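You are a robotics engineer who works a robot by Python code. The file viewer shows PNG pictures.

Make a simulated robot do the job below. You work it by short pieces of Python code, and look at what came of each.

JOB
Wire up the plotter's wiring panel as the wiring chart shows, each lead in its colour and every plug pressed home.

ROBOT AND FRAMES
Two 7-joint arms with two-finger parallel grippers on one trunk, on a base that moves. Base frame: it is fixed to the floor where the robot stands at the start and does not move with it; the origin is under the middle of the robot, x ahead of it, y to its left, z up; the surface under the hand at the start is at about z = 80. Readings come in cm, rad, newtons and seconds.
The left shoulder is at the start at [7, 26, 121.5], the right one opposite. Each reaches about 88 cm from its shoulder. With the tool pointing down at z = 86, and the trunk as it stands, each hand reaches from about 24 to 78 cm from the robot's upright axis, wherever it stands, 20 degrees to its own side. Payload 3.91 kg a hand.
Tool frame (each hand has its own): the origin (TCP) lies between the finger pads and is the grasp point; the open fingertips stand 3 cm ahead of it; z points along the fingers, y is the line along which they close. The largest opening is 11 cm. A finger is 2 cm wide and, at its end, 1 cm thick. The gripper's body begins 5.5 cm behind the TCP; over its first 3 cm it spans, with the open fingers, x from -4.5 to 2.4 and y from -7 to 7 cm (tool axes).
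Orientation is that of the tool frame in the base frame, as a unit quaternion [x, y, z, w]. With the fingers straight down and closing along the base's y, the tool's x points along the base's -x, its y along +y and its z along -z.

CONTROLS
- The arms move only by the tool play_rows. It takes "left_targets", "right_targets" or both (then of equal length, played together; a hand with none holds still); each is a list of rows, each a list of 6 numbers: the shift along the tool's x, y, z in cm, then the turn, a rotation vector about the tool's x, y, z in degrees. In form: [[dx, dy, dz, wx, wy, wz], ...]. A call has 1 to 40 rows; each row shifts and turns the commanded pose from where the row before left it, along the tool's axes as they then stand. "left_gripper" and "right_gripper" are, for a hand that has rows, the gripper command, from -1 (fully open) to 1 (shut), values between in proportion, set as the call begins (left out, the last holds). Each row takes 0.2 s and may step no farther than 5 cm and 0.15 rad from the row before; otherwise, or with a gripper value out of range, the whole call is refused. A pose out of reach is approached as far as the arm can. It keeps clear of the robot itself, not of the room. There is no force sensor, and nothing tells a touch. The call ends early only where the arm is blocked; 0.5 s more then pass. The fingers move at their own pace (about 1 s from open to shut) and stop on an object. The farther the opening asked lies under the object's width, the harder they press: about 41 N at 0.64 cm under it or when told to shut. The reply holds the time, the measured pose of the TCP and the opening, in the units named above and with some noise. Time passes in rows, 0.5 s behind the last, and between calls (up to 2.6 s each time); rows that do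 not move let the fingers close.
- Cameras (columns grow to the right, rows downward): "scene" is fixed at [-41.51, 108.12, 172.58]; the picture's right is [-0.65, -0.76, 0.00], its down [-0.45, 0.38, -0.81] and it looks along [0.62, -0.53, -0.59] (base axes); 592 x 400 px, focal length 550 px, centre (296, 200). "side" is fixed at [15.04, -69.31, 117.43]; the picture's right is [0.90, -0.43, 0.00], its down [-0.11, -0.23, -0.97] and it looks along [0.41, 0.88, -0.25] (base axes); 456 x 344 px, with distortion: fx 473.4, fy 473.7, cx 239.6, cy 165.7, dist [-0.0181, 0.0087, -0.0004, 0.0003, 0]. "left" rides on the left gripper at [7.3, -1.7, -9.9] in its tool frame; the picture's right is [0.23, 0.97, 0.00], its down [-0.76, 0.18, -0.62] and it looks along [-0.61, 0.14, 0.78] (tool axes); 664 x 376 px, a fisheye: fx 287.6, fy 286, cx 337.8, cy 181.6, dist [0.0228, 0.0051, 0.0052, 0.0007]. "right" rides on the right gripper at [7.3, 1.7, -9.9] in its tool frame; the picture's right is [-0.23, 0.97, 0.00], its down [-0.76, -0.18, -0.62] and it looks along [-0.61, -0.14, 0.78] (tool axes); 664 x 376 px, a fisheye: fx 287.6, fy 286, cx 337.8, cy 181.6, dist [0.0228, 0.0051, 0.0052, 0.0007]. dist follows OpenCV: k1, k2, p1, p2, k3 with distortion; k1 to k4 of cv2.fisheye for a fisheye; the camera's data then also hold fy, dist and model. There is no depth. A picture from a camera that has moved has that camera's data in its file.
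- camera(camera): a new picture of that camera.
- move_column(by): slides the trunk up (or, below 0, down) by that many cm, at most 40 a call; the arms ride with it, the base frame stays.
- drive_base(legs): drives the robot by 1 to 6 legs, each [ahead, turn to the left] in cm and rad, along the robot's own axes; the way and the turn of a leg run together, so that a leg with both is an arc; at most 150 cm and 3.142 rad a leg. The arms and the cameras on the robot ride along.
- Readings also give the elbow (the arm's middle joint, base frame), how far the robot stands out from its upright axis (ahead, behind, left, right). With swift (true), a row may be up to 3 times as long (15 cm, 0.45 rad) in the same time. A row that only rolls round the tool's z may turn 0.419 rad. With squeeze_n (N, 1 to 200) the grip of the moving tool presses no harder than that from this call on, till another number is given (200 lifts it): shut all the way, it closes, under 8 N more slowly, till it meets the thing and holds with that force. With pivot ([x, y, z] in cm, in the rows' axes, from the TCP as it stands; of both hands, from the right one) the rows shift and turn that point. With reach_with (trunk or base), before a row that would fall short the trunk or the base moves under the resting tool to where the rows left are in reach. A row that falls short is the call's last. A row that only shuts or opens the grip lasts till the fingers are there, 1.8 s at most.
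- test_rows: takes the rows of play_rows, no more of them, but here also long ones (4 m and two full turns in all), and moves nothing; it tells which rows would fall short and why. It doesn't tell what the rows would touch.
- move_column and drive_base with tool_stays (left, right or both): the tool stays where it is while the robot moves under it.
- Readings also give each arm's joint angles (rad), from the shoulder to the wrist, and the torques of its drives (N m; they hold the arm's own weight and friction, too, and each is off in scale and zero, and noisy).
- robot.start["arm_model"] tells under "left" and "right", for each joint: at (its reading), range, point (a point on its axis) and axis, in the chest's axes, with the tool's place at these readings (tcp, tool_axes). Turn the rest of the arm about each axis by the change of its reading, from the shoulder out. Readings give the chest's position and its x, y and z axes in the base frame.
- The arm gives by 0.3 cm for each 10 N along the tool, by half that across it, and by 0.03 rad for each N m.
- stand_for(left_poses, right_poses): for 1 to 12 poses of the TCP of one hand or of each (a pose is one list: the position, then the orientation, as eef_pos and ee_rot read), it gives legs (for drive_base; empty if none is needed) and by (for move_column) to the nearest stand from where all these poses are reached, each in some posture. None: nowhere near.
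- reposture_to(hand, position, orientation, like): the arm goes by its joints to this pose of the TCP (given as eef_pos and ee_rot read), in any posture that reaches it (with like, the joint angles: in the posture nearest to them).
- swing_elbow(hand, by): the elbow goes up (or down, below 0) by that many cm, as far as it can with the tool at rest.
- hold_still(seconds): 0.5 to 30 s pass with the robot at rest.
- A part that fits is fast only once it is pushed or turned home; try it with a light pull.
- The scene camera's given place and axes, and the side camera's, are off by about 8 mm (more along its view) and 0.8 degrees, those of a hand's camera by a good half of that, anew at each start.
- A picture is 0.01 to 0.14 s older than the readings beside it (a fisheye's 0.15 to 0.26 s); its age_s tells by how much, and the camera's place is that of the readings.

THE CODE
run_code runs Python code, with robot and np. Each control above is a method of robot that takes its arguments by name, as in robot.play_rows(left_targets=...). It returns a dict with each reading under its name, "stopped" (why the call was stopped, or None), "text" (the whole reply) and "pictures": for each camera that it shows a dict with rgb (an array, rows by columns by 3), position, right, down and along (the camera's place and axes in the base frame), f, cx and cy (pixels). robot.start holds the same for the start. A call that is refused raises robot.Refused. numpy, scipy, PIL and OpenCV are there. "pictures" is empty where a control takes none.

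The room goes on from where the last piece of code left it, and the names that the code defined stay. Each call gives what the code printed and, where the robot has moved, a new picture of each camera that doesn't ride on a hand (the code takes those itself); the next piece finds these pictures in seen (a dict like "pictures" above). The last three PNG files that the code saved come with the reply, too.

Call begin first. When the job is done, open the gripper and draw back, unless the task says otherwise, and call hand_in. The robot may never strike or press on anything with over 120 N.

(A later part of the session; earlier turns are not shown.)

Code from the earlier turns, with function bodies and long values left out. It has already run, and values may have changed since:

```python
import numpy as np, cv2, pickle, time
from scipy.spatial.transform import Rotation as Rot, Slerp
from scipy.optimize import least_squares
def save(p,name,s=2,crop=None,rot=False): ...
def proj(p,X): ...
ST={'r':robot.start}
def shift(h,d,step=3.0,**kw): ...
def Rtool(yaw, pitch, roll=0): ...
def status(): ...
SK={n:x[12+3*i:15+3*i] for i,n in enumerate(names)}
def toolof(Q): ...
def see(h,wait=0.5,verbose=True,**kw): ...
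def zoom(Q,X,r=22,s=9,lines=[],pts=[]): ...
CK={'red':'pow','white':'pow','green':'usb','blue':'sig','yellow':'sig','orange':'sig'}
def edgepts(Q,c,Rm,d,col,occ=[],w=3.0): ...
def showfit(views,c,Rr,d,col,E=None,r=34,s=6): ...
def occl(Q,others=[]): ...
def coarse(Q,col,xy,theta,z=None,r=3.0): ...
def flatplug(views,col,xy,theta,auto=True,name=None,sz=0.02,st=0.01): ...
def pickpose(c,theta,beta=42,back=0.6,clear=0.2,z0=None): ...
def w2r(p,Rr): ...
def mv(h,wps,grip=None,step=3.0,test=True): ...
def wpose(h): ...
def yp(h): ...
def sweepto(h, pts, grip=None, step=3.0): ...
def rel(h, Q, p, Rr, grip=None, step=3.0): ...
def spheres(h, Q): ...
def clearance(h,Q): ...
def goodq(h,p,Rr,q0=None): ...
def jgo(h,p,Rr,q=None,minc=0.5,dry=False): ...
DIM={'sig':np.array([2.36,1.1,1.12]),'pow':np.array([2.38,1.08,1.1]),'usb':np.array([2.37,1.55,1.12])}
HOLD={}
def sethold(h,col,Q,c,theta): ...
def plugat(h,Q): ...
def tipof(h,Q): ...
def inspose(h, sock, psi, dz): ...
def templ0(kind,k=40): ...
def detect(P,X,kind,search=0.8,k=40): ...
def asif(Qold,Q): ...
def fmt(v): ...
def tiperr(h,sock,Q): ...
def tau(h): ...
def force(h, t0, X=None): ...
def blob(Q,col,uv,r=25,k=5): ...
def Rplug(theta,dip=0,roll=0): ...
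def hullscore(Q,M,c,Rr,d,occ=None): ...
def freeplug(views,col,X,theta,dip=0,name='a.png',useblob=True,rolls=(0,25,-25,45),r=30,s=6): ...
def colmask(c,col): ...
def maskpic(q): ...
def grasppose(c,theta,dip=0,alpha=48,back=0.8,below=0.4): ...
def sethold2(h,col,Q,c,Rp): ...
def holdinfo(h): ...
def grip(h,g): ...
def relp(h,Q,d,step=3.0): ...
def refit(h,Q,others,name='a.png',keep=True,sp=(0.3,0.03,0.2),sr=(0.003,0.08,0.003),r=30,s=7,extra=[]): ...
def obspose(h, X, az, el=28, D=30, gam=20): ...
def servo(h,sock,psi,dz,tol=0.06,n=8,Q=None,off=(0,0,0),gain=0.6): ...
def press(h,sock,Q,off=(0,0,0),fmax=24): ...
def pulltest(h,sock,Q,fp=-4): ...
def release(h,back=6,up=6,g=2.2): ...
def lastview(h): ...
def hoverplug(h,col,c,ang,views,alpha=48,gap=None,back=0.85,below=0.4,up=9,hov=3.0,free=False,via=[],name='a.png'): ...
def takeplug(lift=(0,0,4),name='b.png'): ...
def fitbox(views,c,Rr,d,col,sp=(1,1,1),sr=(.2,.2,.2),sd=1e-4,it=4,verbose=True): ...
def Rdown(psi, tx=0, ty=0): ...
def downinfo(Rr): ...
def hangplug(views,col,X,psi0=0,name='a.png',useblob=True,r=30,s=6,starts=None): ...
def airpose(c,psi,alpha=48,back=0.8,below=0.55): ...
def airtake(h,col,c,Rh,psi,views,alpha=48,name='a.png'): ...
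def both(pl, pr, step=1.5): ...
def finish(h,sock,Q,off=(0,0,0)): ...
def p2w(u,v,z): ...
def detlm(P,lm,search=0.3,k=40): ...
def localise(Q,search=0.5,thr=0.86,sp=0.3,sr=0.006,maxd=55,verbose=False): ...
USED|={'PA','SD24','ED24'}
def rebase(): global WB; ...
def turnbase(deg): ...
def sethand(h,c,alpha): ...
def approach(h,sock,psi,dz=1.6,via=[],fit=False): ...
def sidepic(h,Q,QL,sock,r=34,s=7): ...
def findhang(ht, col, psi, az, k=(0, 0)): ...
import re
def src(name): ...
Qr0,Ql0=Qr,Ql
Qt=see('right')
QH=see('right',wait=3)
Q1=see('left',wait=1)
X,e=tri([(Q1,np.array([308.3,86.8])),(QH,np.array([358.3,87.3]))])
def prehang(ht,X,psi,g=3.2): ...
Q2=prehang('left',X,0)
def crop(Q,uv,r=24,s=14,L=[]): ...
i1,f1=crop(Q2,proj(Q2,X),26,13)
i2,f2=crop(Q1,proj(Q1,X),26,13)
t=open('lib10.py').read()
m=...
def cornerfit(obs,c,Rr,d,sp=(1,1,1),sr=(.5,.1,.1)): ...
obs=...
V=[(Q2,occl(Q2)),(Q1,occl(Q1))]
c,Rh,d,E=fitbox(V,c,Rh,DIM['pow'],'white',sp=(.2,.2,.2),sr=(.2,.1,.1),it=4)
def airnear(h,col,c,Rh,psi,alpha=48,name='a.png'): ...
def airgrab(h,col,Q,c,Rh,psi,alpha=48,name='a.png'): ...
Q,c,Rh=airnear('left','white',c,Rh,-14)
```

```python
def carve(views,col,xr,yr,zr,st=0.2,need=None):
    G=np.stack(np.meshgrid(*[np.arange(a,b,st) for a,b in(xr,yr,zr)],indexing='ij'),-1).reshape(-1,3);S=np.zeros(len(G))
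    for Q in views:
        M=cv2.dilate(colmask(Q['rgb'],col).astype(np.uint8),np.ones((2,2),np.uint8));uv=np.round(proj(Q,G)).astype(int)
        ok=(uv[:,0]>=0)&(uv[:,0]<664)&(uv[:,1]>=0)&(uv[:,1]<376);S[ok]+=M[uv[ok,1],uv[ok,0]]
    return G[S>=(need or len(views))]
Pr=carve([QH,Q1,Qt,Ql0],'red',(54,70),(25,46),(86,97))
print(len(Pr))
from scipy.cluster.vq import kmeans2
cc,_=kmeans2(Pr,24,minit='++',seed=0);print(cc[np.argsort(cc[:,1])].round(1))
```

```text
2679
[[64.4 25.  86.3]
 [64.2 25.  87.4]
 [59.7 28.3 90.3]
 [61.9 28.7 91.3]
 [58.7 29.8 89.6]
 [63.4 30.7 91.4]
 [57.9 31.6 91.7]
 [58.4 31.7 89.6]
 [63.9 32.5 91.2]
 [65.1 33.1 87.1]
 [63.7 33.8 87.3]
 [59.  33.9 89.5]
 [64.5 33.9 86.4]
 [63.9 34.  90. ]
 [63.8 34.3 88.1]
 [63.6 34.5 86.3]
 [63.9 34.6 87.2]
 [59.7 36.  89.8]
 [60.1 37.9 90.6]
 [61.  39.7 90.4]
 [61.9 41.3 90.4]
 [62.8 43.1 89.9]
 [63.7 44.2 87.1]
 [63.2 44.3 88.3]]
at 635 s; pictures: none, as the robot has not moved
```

```python
both([([51,35,97],172,-48),([51,42,98],174,-48),([51,43,98],174,-48)],[([49,22,116],184,-35),([51,21,106],187,-45),([53,23,97],190,-48)])
Q=see('right',wait=1);QO=see('left',wait=0);save(Q,'b.png');save(QO,'c.png')
H0={h:dict(HOLD[h]) for h in HOLD}
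refit('right',Q,[QO],keep=False)
```

```text
right 29 of 30 med 0.12 shift [0.04 -0.10 -0.03] turn [0.04 -0.06 0.05]
left 23 of 24 med 0.13 shift [0.09 -0.04 0.12] turn [0.02 -0.13 -0.05]
fit n [17, 22] med 0.35 dpos [0.05 0.01 -0.05] drot [ 0.  -2.2 -0. ] sig [0.04 0.02 0.02] [0.2 0.8 0.2]
at 641 s; pictures: scene, side, b.png, c.png, a.png
```

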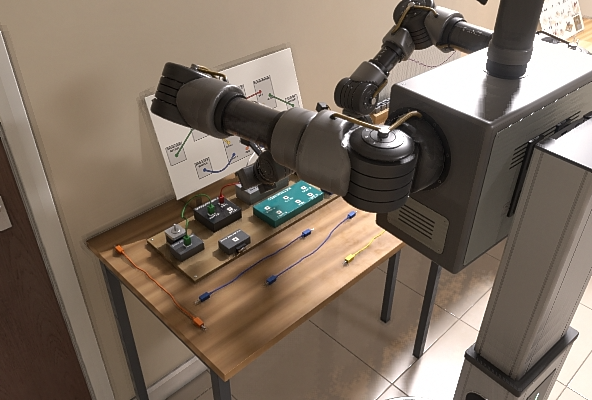

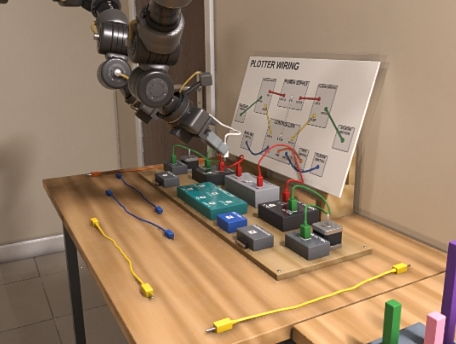

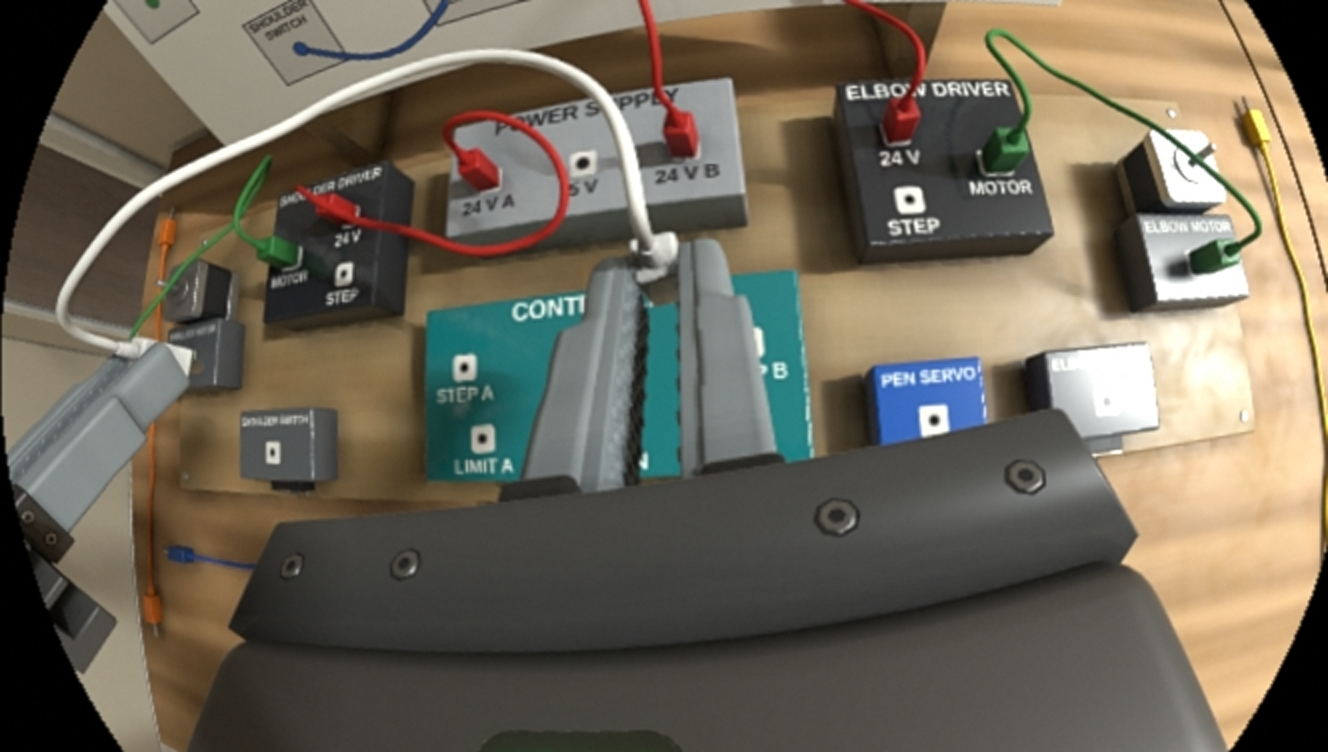

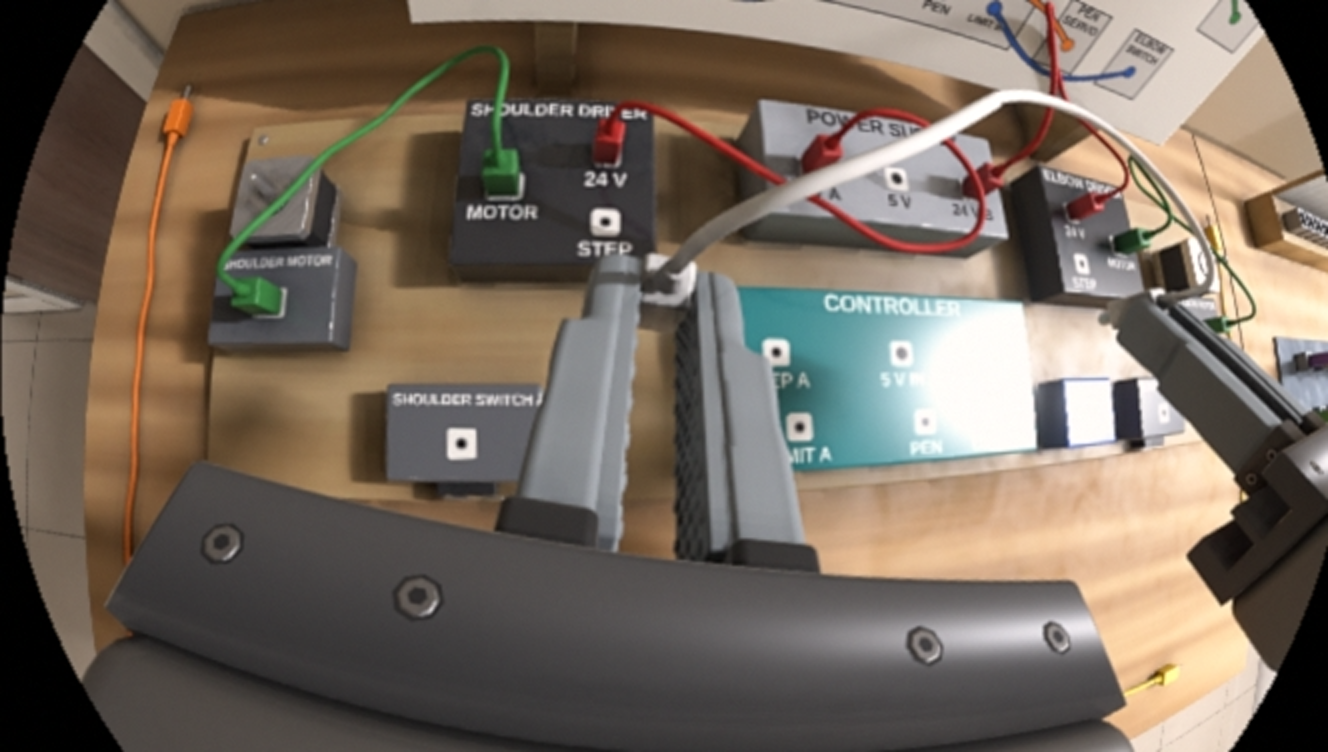

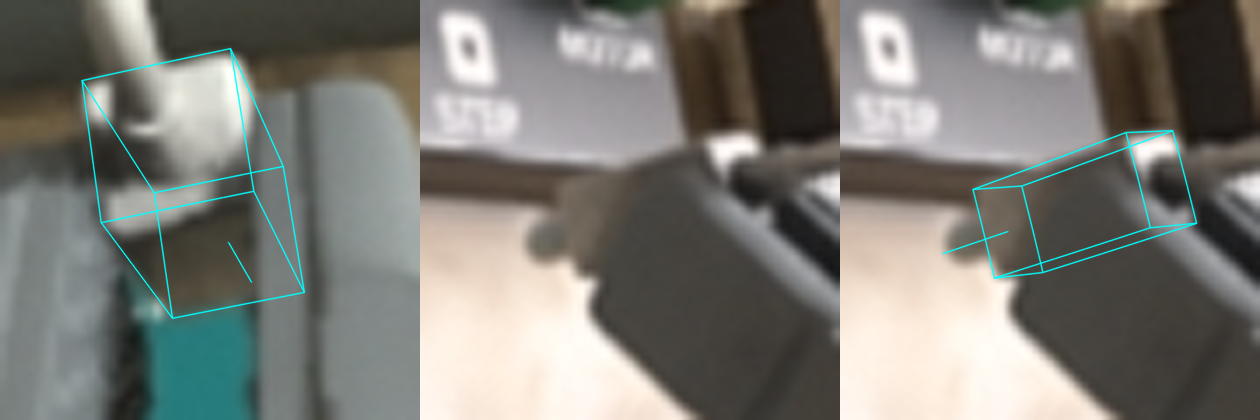

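```python
refit('right',Q,[QO],keep=True,name=None)
def tipat(h,sock,psi,X):
    p,Rr=inspose(h,sock,psi,0);return p+np.array(X)-SK[sock],Rr
sweepto('left',[([55,47,97],170,-48)],step=1.5)
mv('right',[tipat('right','P5',12,X) for X in([59.5,24.8,91],[60.8,25.5,87.0])],step=1.2)
Q=see('right');save(Q,'b.png')
mv('right',[tipat('right','P5',12,X) for X in([63,28.2,87.0],[64.2,29.3,87.0])],step=0.8)
Q=see('right');save(Q,'c.png');QO=see('left',wait=0);save(QO,'a.png');print(tiperr('right','P5',Q))
```

```text
fit n [17, 22] med 0.35 dpos [0.05 0.01 -0.05] drot [ 0.  -2.2 -0. ] sig [0.04 0.02 0.02] [0.2 0.8 0.2]
hold [0.11 0.01 3.29] alpha 50.2 back 0.91 below 0.29, finger to face 0.58
right 22 of 23 med 0.11 shift [0.09 -0.08 -0.06] turn [0.09 0.00 0.09]
right 16 of 16 med 0.10 shift [-0.00 -0.14 0.00] turn [0.10 -0.06 0.04]
left 16 of 16 med 0.13 shift [0.05 -0.12 -0.01] turn [-0.10 0.03 -0.07]
[0.025 0.158 1.425]
at 647 s; pictures: scene, side, b.png, c.png, a.png
```

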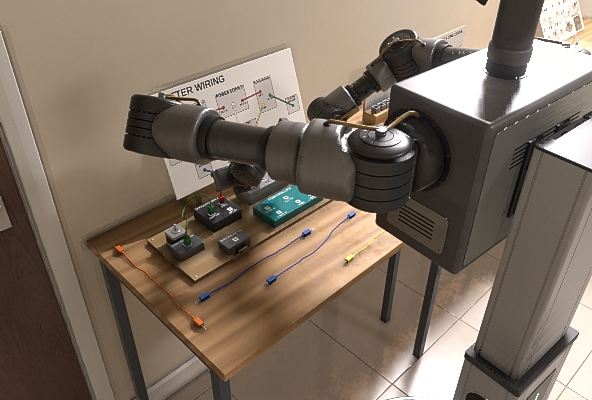

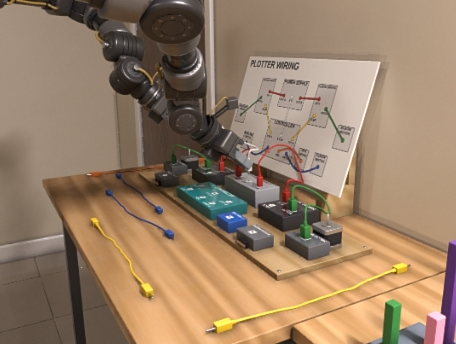

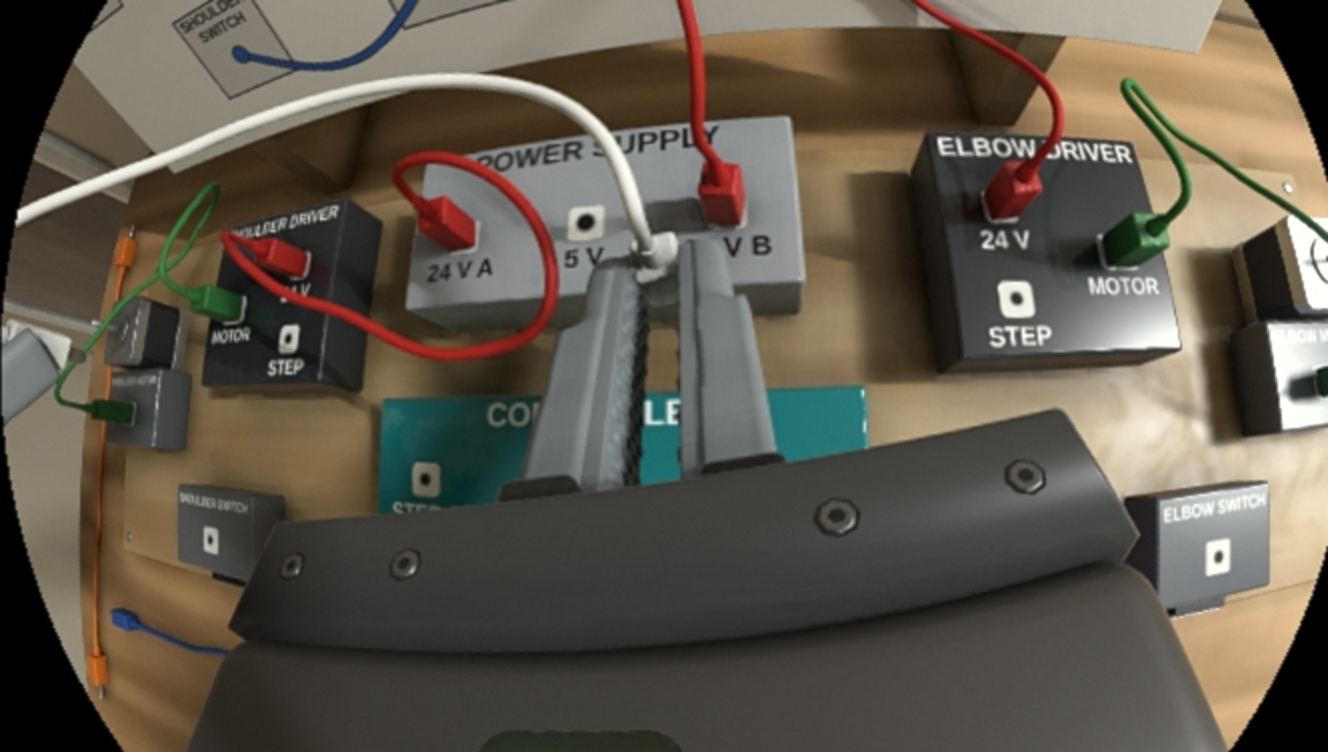

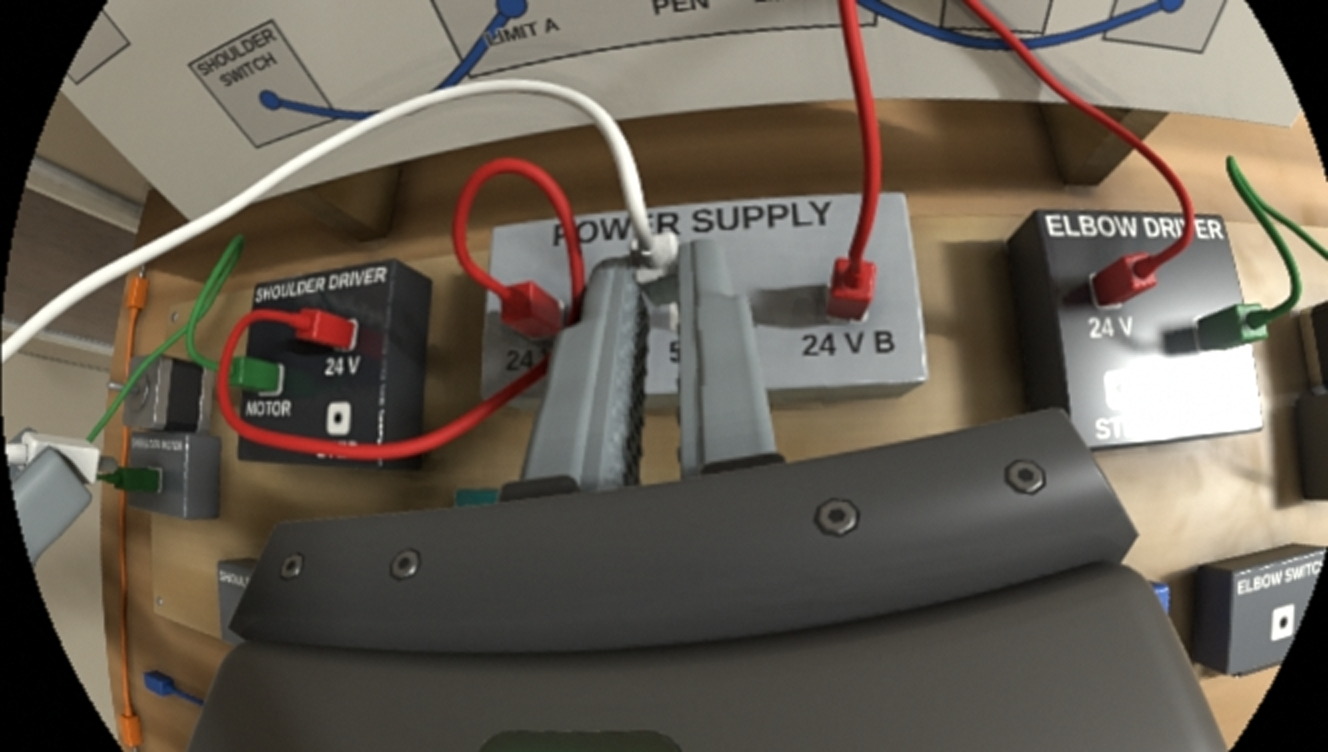

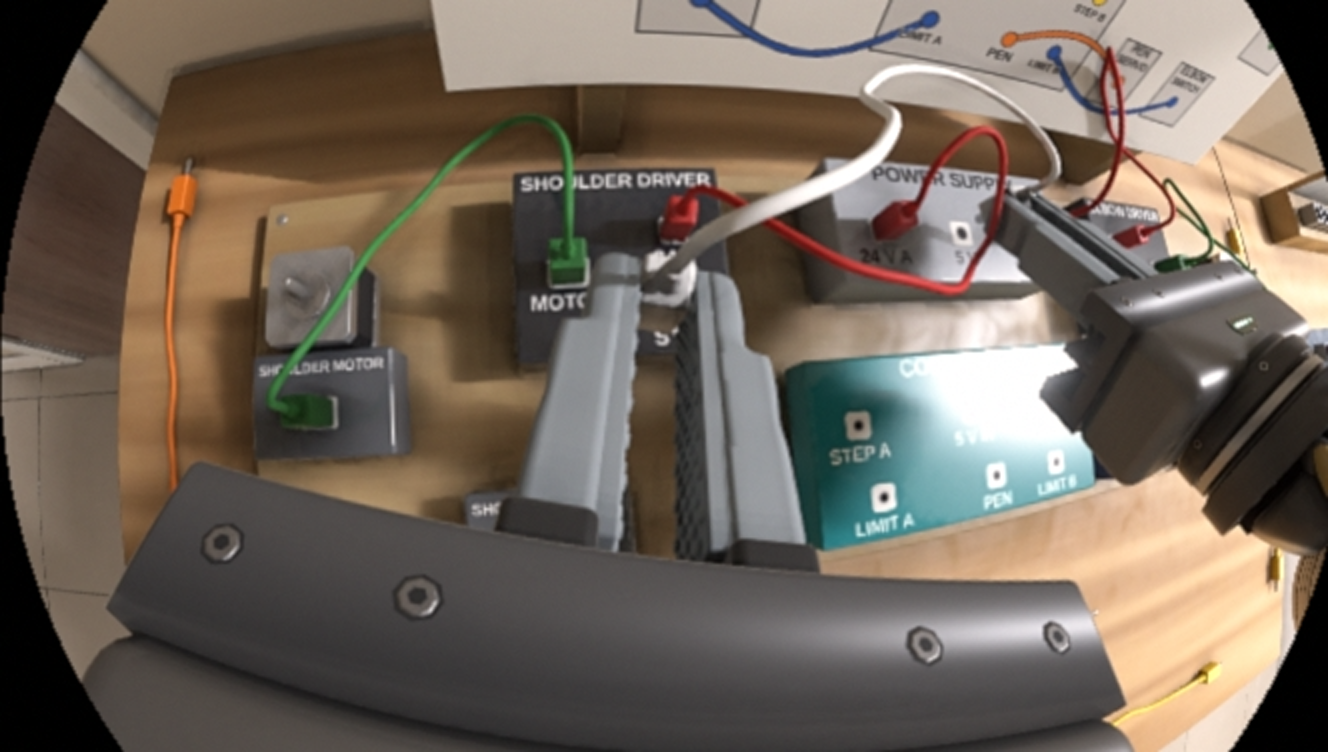

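```python
Q=approach('right','P5',8,dz=1.3)
```

```text
right 16 of 16 med 0.11 shift [0.06 -0.19 0.00] turn [0.13 -0.08 0.04]
 servo [-0.17 0.08 -0.95] 0.6 deg 16
 servo [0.03 -0.01 0.03] 0.3 deg 14
left 14 of 14 med 0.10 shift [0.02 -0.14 -0.00] turn [-0.07 -0.03 -0.03]
at 649 s; pictures: scene, side, a.png
```

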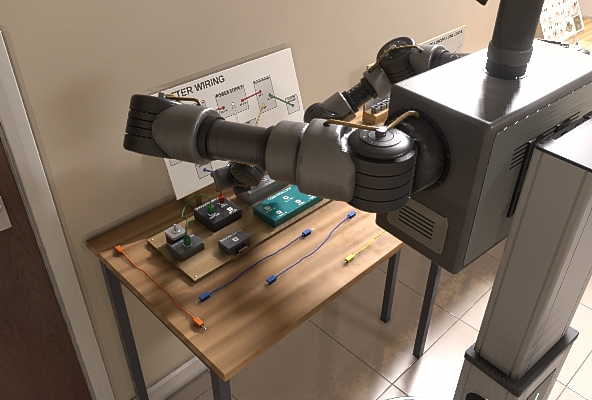

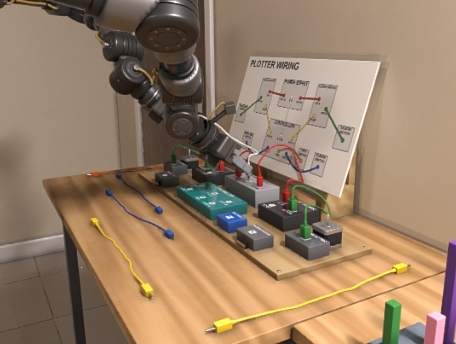

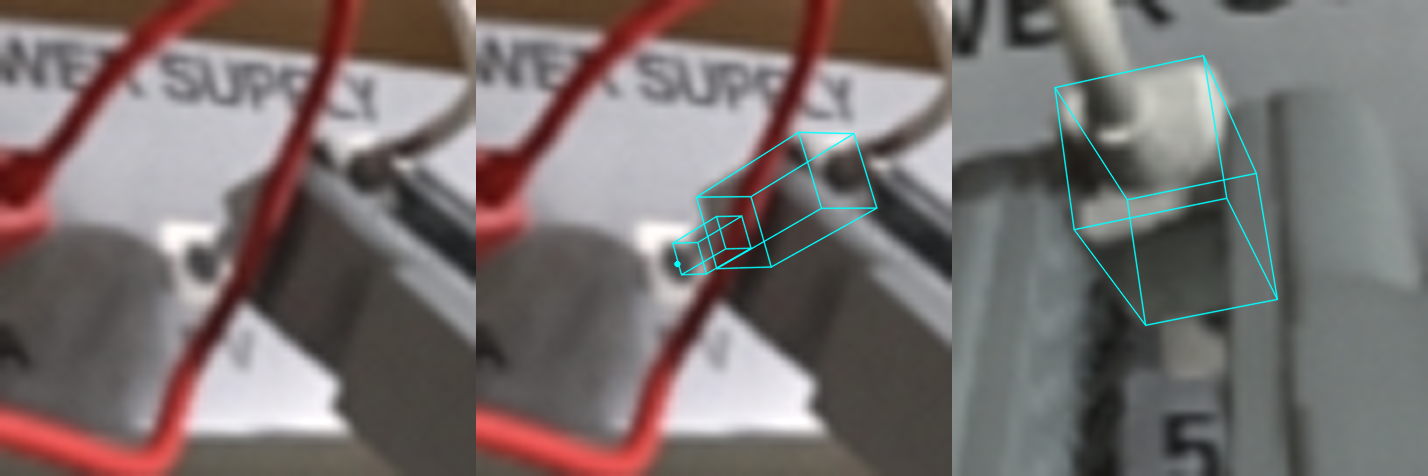

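```python
Q,ok=finish('right','P5',Q)
```

```text
press [0.02 0.00 0.14] F [-1.1 -1.2  1.4] 1.08 14
 press [-0.05 -0.03 -0.18] F [ 0.5 -0.7 -0.1] 1.08 15
 press [-0.05 -0.03 -0.32] F [-1.3 -1.6  4.9] 1.08 15
 press [-0.05 -0.03 -0.49] F [-2.5 -2.1  9.3] 1.08 13
 press [-0.05 -0.03 -0.62] F [-1.1 -0.7 14.2] 1.08 13
 press [-0.05 -0.02 -0.71] F [-3.3 -2.  18. ] 1.08 13
 press [-0.03 -0.02 -1.09] F [-1.7 -0.2 15.9] 1.08 15
 press [-0.03 -0.02 -1.09] F [-1.  -0.5 23.7] 1.08 13
left 14 of 14 med 0.09 shift [0.03 -0.04 -0.12] turn [-0.03 -0.04 -0.09]
 pull [-0.04 -0.02 -1.09] F [-0.8  0.   8.4]
 pull [-0.04 -0.02 -1.10] F [ 0.9 -0.2  1.5]
 pull [-0.05 -0.02 -1.09] F [  4.9   3.  -10.7]
HOME
at 661 s; pictures: scene, side, a.png
```

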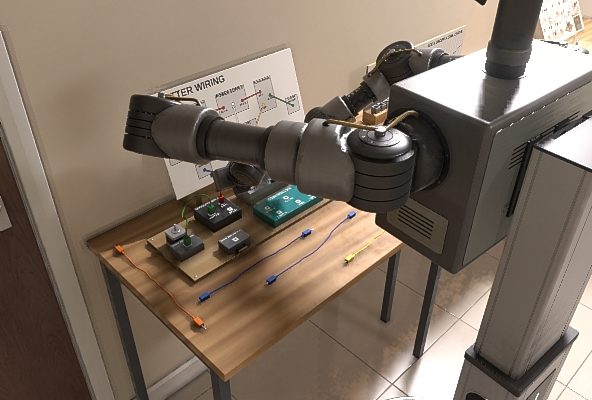

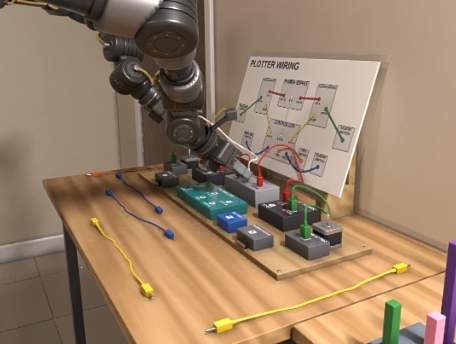

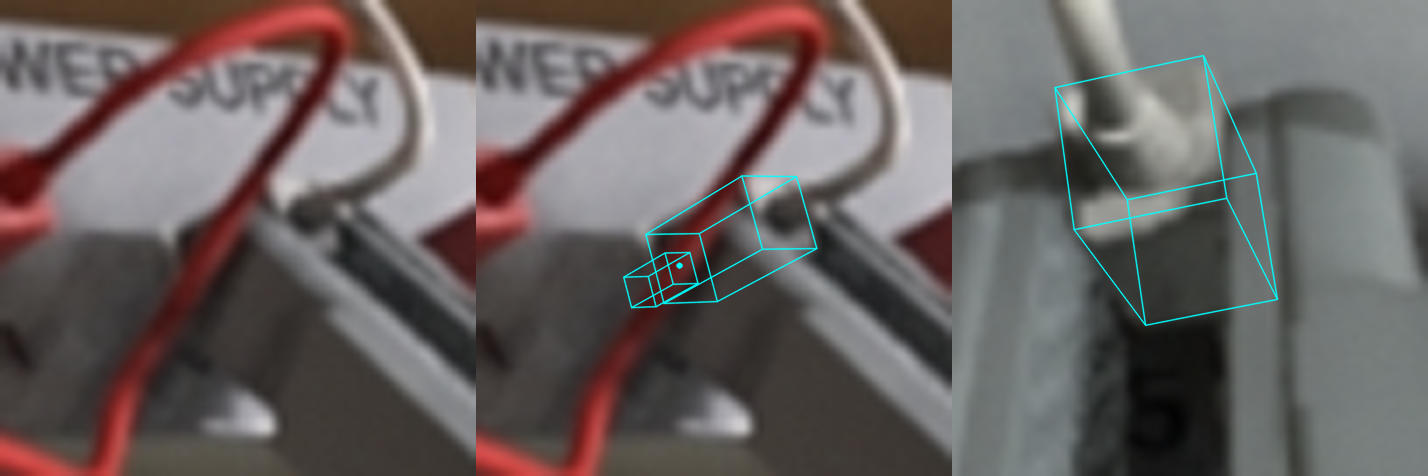

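```python
USED.add('P5');release('right',back=7,up=3);shift('right',[-2,-6,2])
grip('right',11);jgo('right',*obspose('right',SK['IN5']+[0,0,3],75,el=28,D=30))
QO=see('right');save(QO,'b.png',rot=True)
mv('left',[tipat('left','IN5',0,X) for X in([54,38,93],[54,29,90])],step=1.5)
Q=see('left',wait=1);QO=see('right',wait=0);save(Q,'c.png');save(QO,'b.png',rot=True)
refit('left',Q,[QO],keep=False)
```

```text
jgo right [ 1.389  0.697 -1.707  1.591 -0.653  0.167  1.154] m 0.81 {'table': np.float64(11.6), 'panel': np.float64(4.7), 'chart': np.float64(15.5), 'pegs': np.float64(29.3), 'other': np.float64(11.0)}
right 27 of 31 med 0.09 shift [0.05 -0.00 0.10] turn [0.11 0.03 -0.07]
left 27 of 28 med 0.08 shift [0.10 -0.07 0.10] turn [0.04 0.07 -0.11]
right 23 of 29 med 0.08 shift [0.04 0.01 0.10] turn [0.10 0.05 -0.03]
fit n [15, 17] med 0.13 dpos [-0.07 0.02 0.06] drot [-0.   0.2 -0. ] sig [0.03 0.01 0.02] [0.2 0.8 0.2]
at 673 s; pictures: scene, side, c.png, b.png, a.png
```

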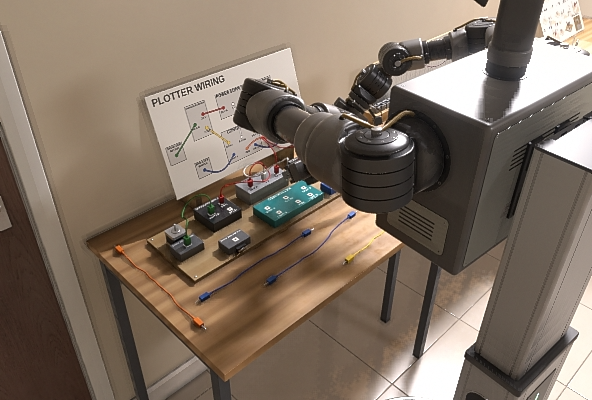

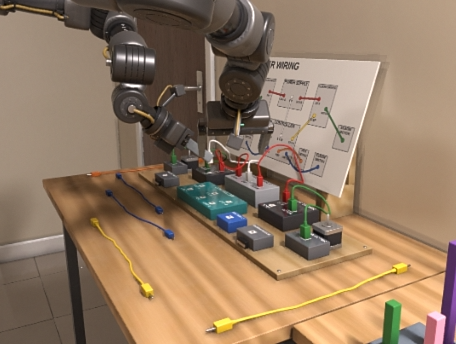

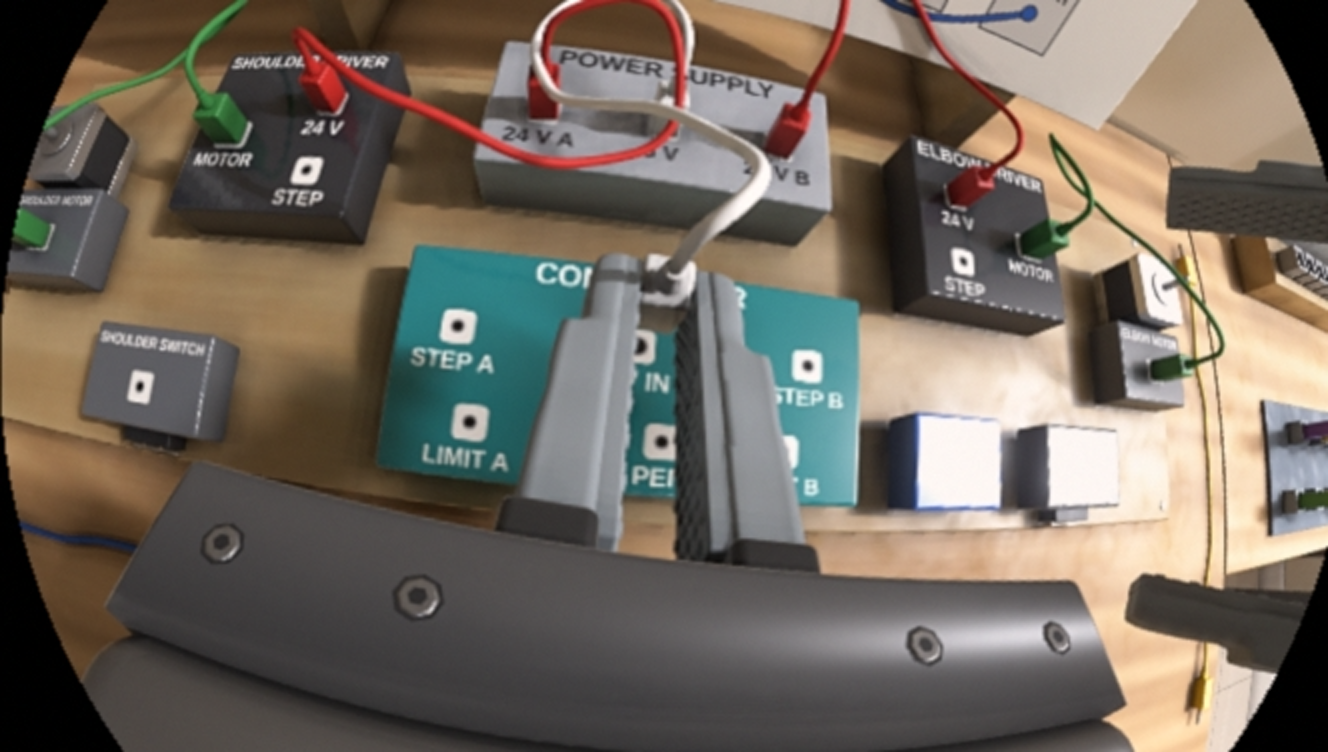

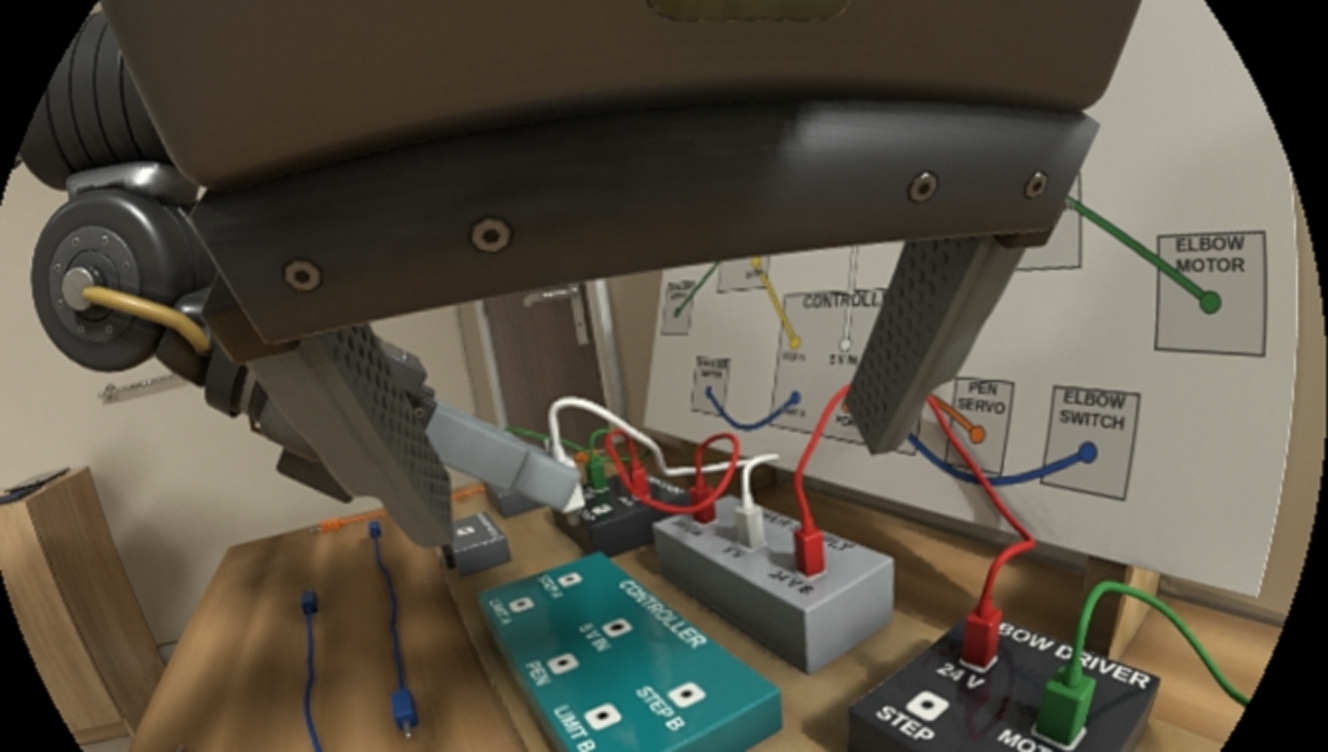

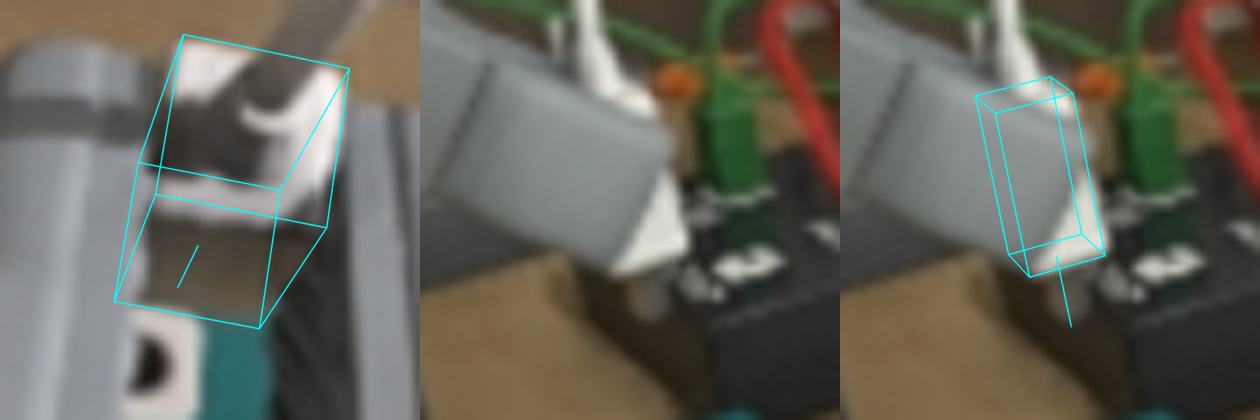

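```python
refit('left',Q,[QO],keep=True,name=None)
Q=approach('left','IN5',2)
```

```text
fit n [15, 17] med 0.13 dpos [-0.07 0.02 0.06] drot [-0.   0.2 -0. ] sig [0.03 0.01 0.02] [0.2 0.8 0.2]
hold [0.08 0.02 2.89] alpha 52.0 back 0.70 below 0.60, finger to face 0.32
left 25 of 25 med 0.13 shift [0.08 0.06 0.02] turn [0.04 0.01 -0.04]
 servo [-0.00 0.19 -1.33] 0.2 deg 25
 servo [-0.02 0.05 0.01] 0.2 deg 24
right 18 of 20 med 0.07 shift [0.02 -0.01 0.10] turn [0.09 0.04 -0.06]
at 676 s; pictures: scene, side, a.png
```

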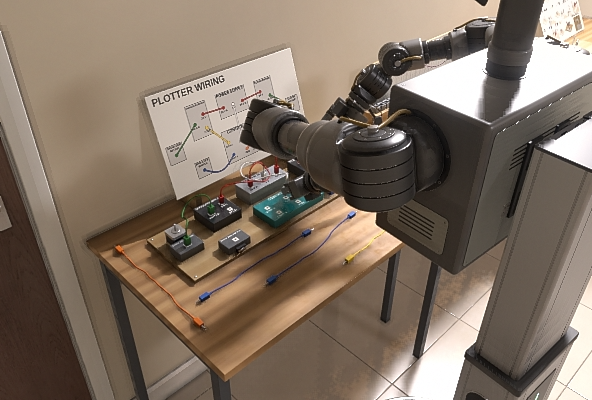

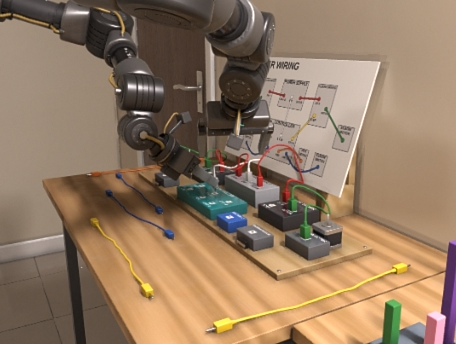

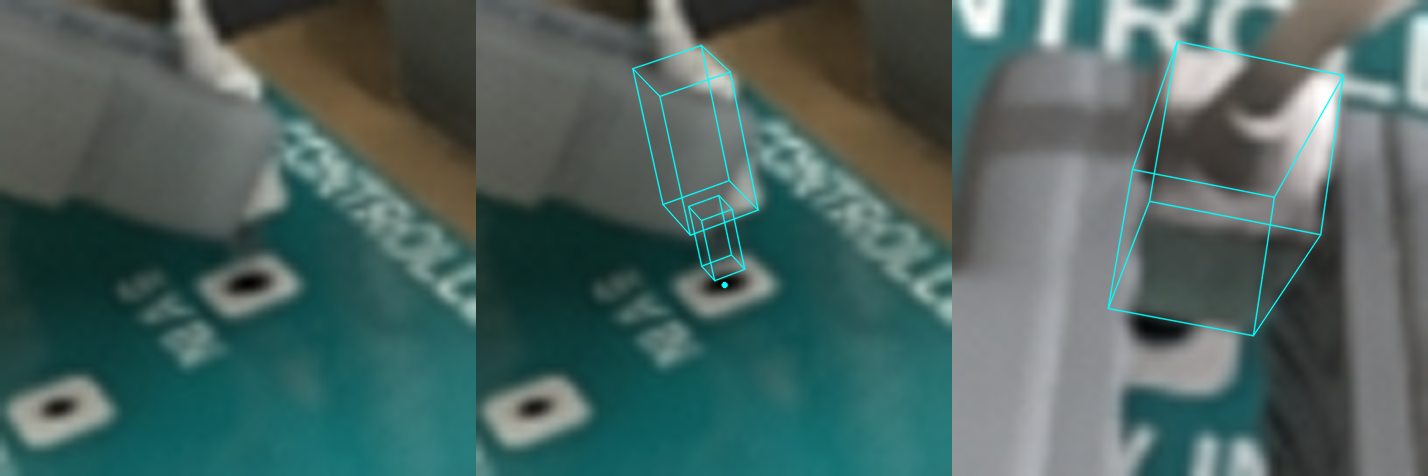

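```python
Q,ok=finish('left','IN5',Q)
```

```text
press [0.08 0.11 0.07] F [ 0.5 -0.1 -0.3] 1.04 24
 press [-0.06 -0.04 -0.12] F [-2.  -1.3  0.5] 1.04 24
 press [-0.06 -0.04 -0.27] F [-1.8 -1.7  2.5] 1.04 25
 press [-0.06 -0.04 -0.46] F [-3.6 -1.   6.6] 1.04 24
 press [-0.06 -0.04 -0.58] F [-3.2 -0.6 10.6] 1.04 23
 press [-0.05 -0.04 -0.89] F [-1.4 -0.5  9.7] 1.04 23
 press [-0.04 -0.04 -1.04] F [-0.5 -1.  12.6] 1.04 23
 press [-0.04 -0.04 -1.04] F [ 1.  -0.1 18.3] 1.04 24
 press [-0.04 -0.05 -1.04] F [-0.2 -1.  24.8] 1.04 23
right 17 of 18 med 0.11 shift [0.03 -0.04 0.00] turn [0.09 0.05 0.04]
 pull [-0.04 -0.04 -1.05] F [-4.1  0.4 15.3]
 pull [-0.05 -0.04 -1.05] F [-1.3  1.   0.9]
 pull [-0.05 -0.04 -1.05] F [ 0.  -0.7 -2.1]
 pull [-0.05 -0.04 -1.05] F [-0.4  0.1 -7.5]
HOME
at 689 s; pictures: scene, side, a.png
```

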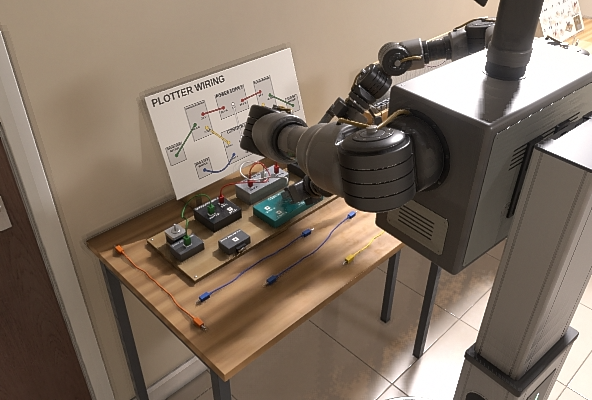

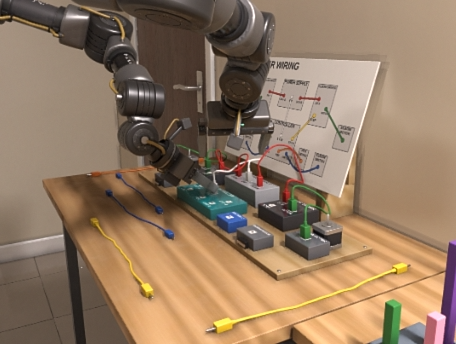

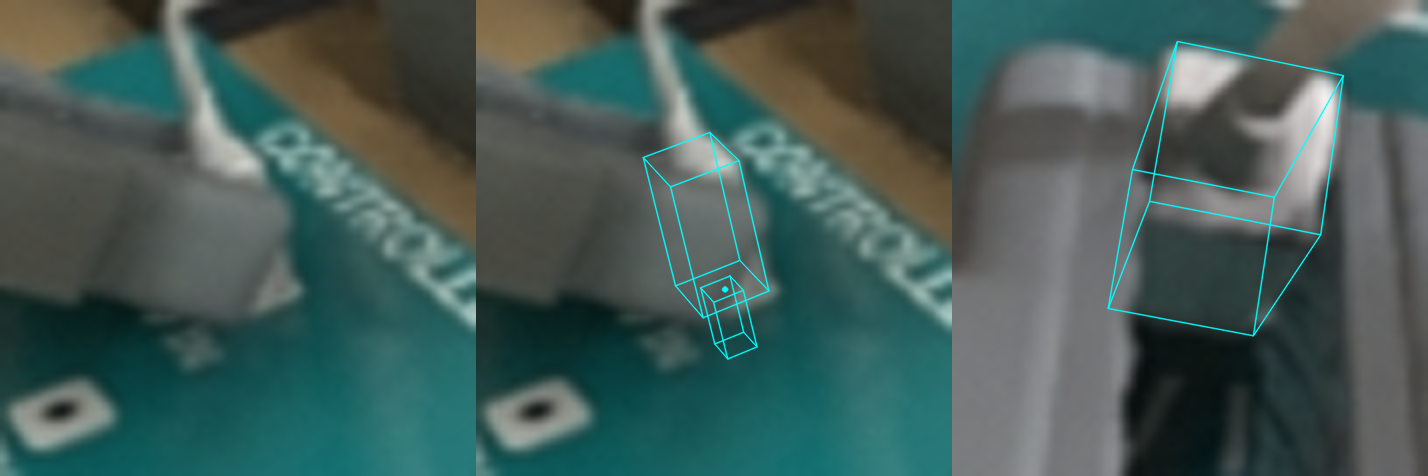

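```python
USED.add('IN5');release('left',back=7,up=6);ST['any']=False
QO=see('right');save(QO,'c.png',rot=True)
grip('left',11);jgo('left',[50,50,106],Rtool(185,-20))
Ql=see('left');save(Ql,'a.png')
jgo('right',[30,27,95],Rtool(140,0))
Qt=see('right')
c,th=flatplug([Qt],'yellow',(28.5,31),94,name='b.png')
pp,Rp=grasppose(c,th);jgo('right',pp+[0,0,9],Rp,dry=True)
```

```text
right 25 of 28 med 0.08 shift [0.05 0.02 -0.07] turn [0.04 0.05 -0.10]
jgo left [ 1.948  0.432 -2.145  1.948 -1.063 -0.175 -0.022] m 0.40 {'table': np.float64(14.3), 'panel': np.float64(7.4), 'chart': np.float64(18.2), 'pegs': np.float64(50.1), 'other': np.float64(8.0)}
left 21 of 21 med 0.12 shift [0.02 -0.02 0.00] turn [-0.14 -0.06 -0.09]
jgo right [ 1.682 -0.065 -2.077  2.049 -1.06  -0.126  1.178] m 0.34 {'table': np.float64(11.3), 'panel': np.float64(7.6), 'chart': np.float64(16.3), 'pegs': np.float64(29.4), 'other': np.float64(14.3)}
right 11 of 11 med 0.06 shift [-0.10 -0.02 0.04] turn [-0.03 -0.12 -0.07]
fit n [57] med 0.36 dpos [0.17 0.07 -0.00] drot [0.4 0.  0. ] sig [0.03 0.01 0.02] [0.6 0.6 1. ]
plug [27.89  30.377 80.718] theta 98.0 rise -0.0
jgo right [ 1.081  0.529 -1.704  2.093 -0.68  -0.31   1.079] m 0.42 {'table': np.float64(9.0), 'panel': np.float64(15.2), 'chart': np.float64(34.9), 'pegs': np.float64(27.2), 'other': np.float64(14.2)}
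at 699 s; pictures: scene, side, c.png, a.png, b.png
```

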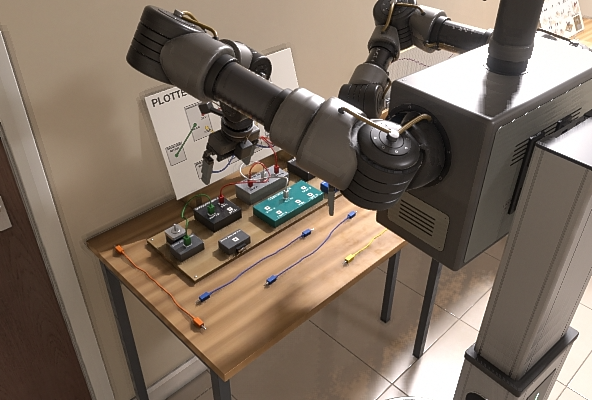

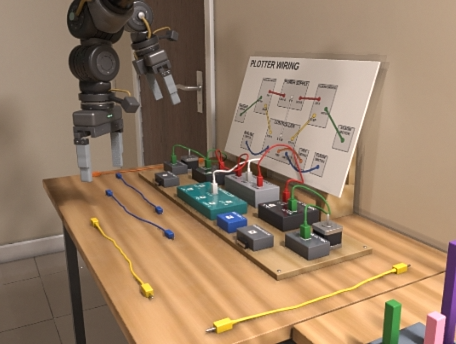

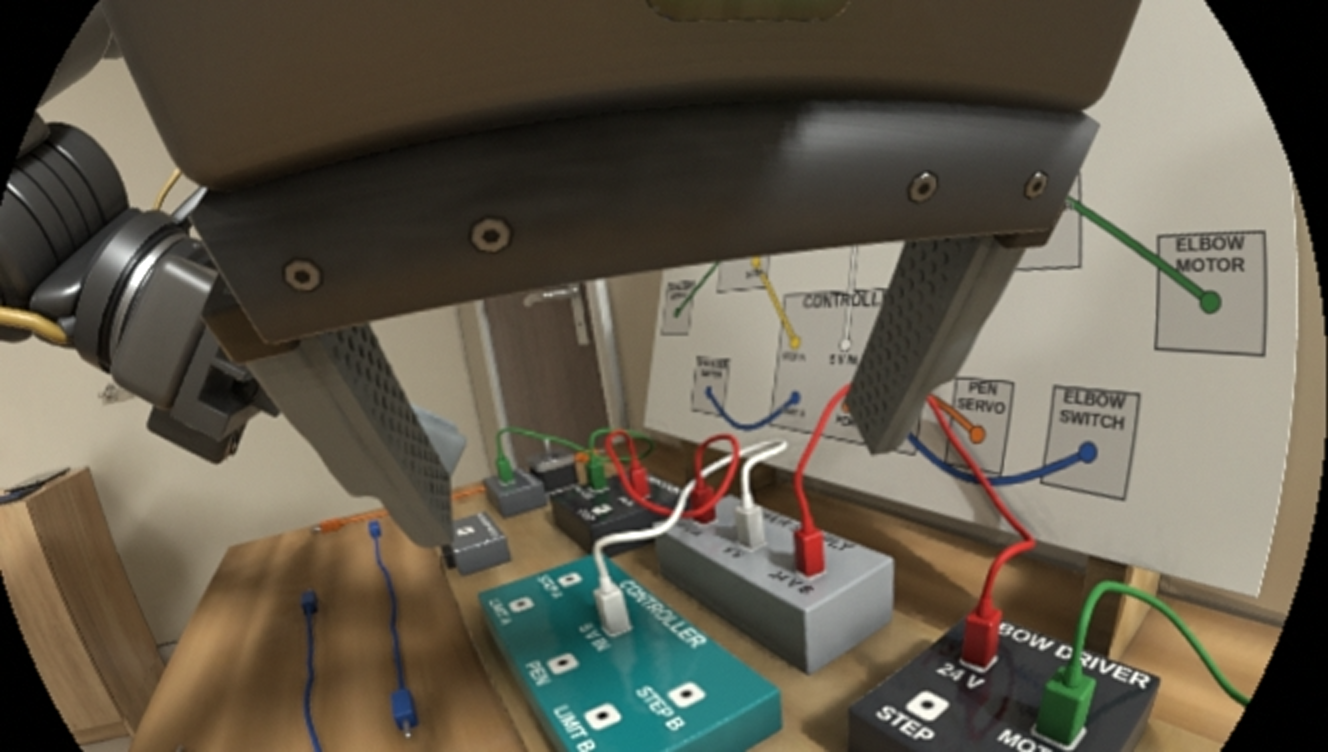

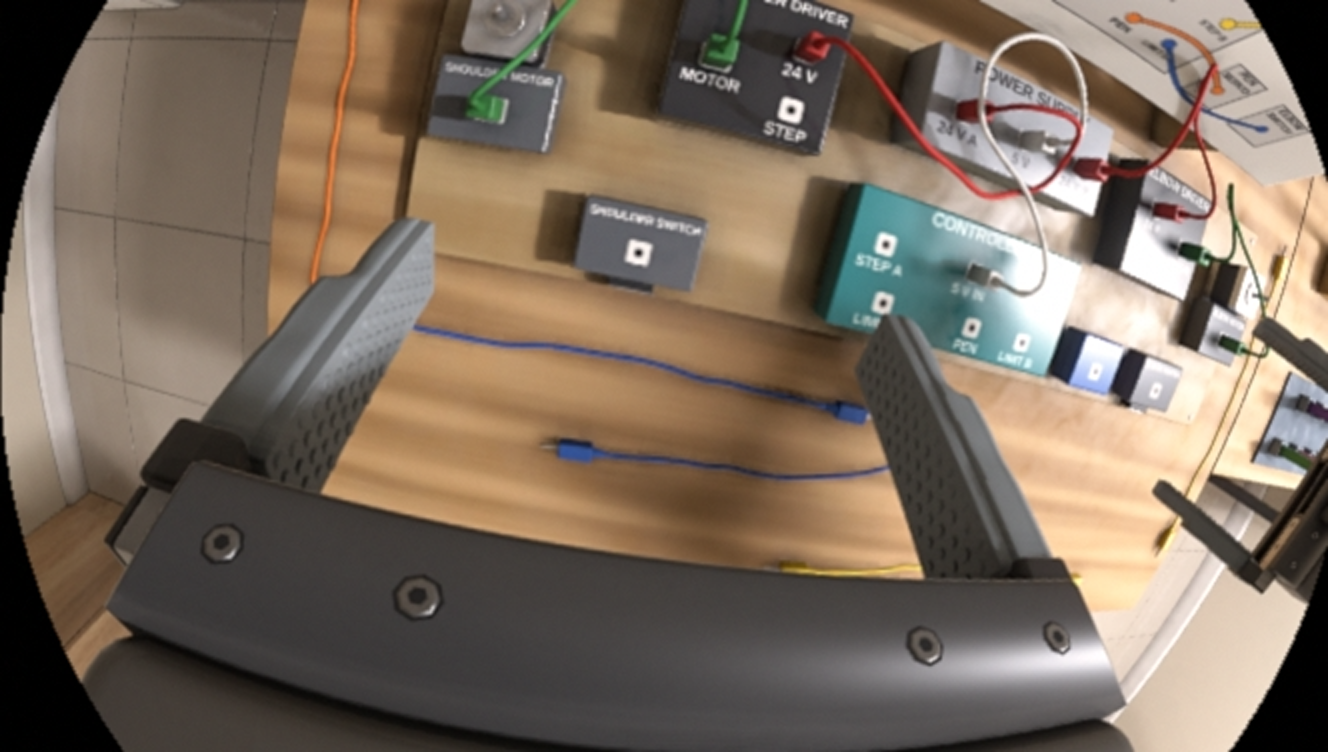

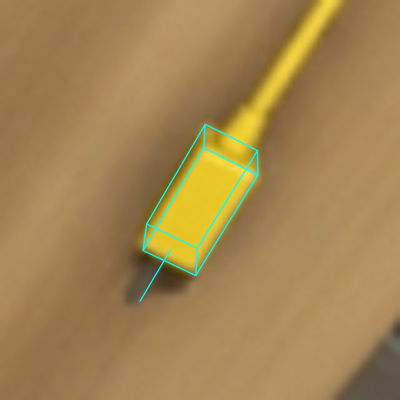

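```python
Q=hoverplug('right','yellow',c,(th,0,0),[Qt]);save(Q,'b.png')
```

```text
jgo right [ 1.084  0.528 -1.706  2.096 -0.681 -0.312  1.084] m 0.42 {'table': np.float64(9.0), 'panel': np.float64(15.2), 'chart': np.float64(34.9), 'pegs': np.float64(27.1), 'other': np.float64(14.2)}
right no marks seen
fit n [35, 58] med 0.48 dpos [-0.04 -0.05 0.03] drot [0.5 0.1 1.7] sig [0.02 0.01 0.02] [0.5 0.6 0.8]
plug [27.95 30.34 80.75] [99.7  0.1  0.5]
at 703 s; pictures: scene, side, a.png, b.png
```

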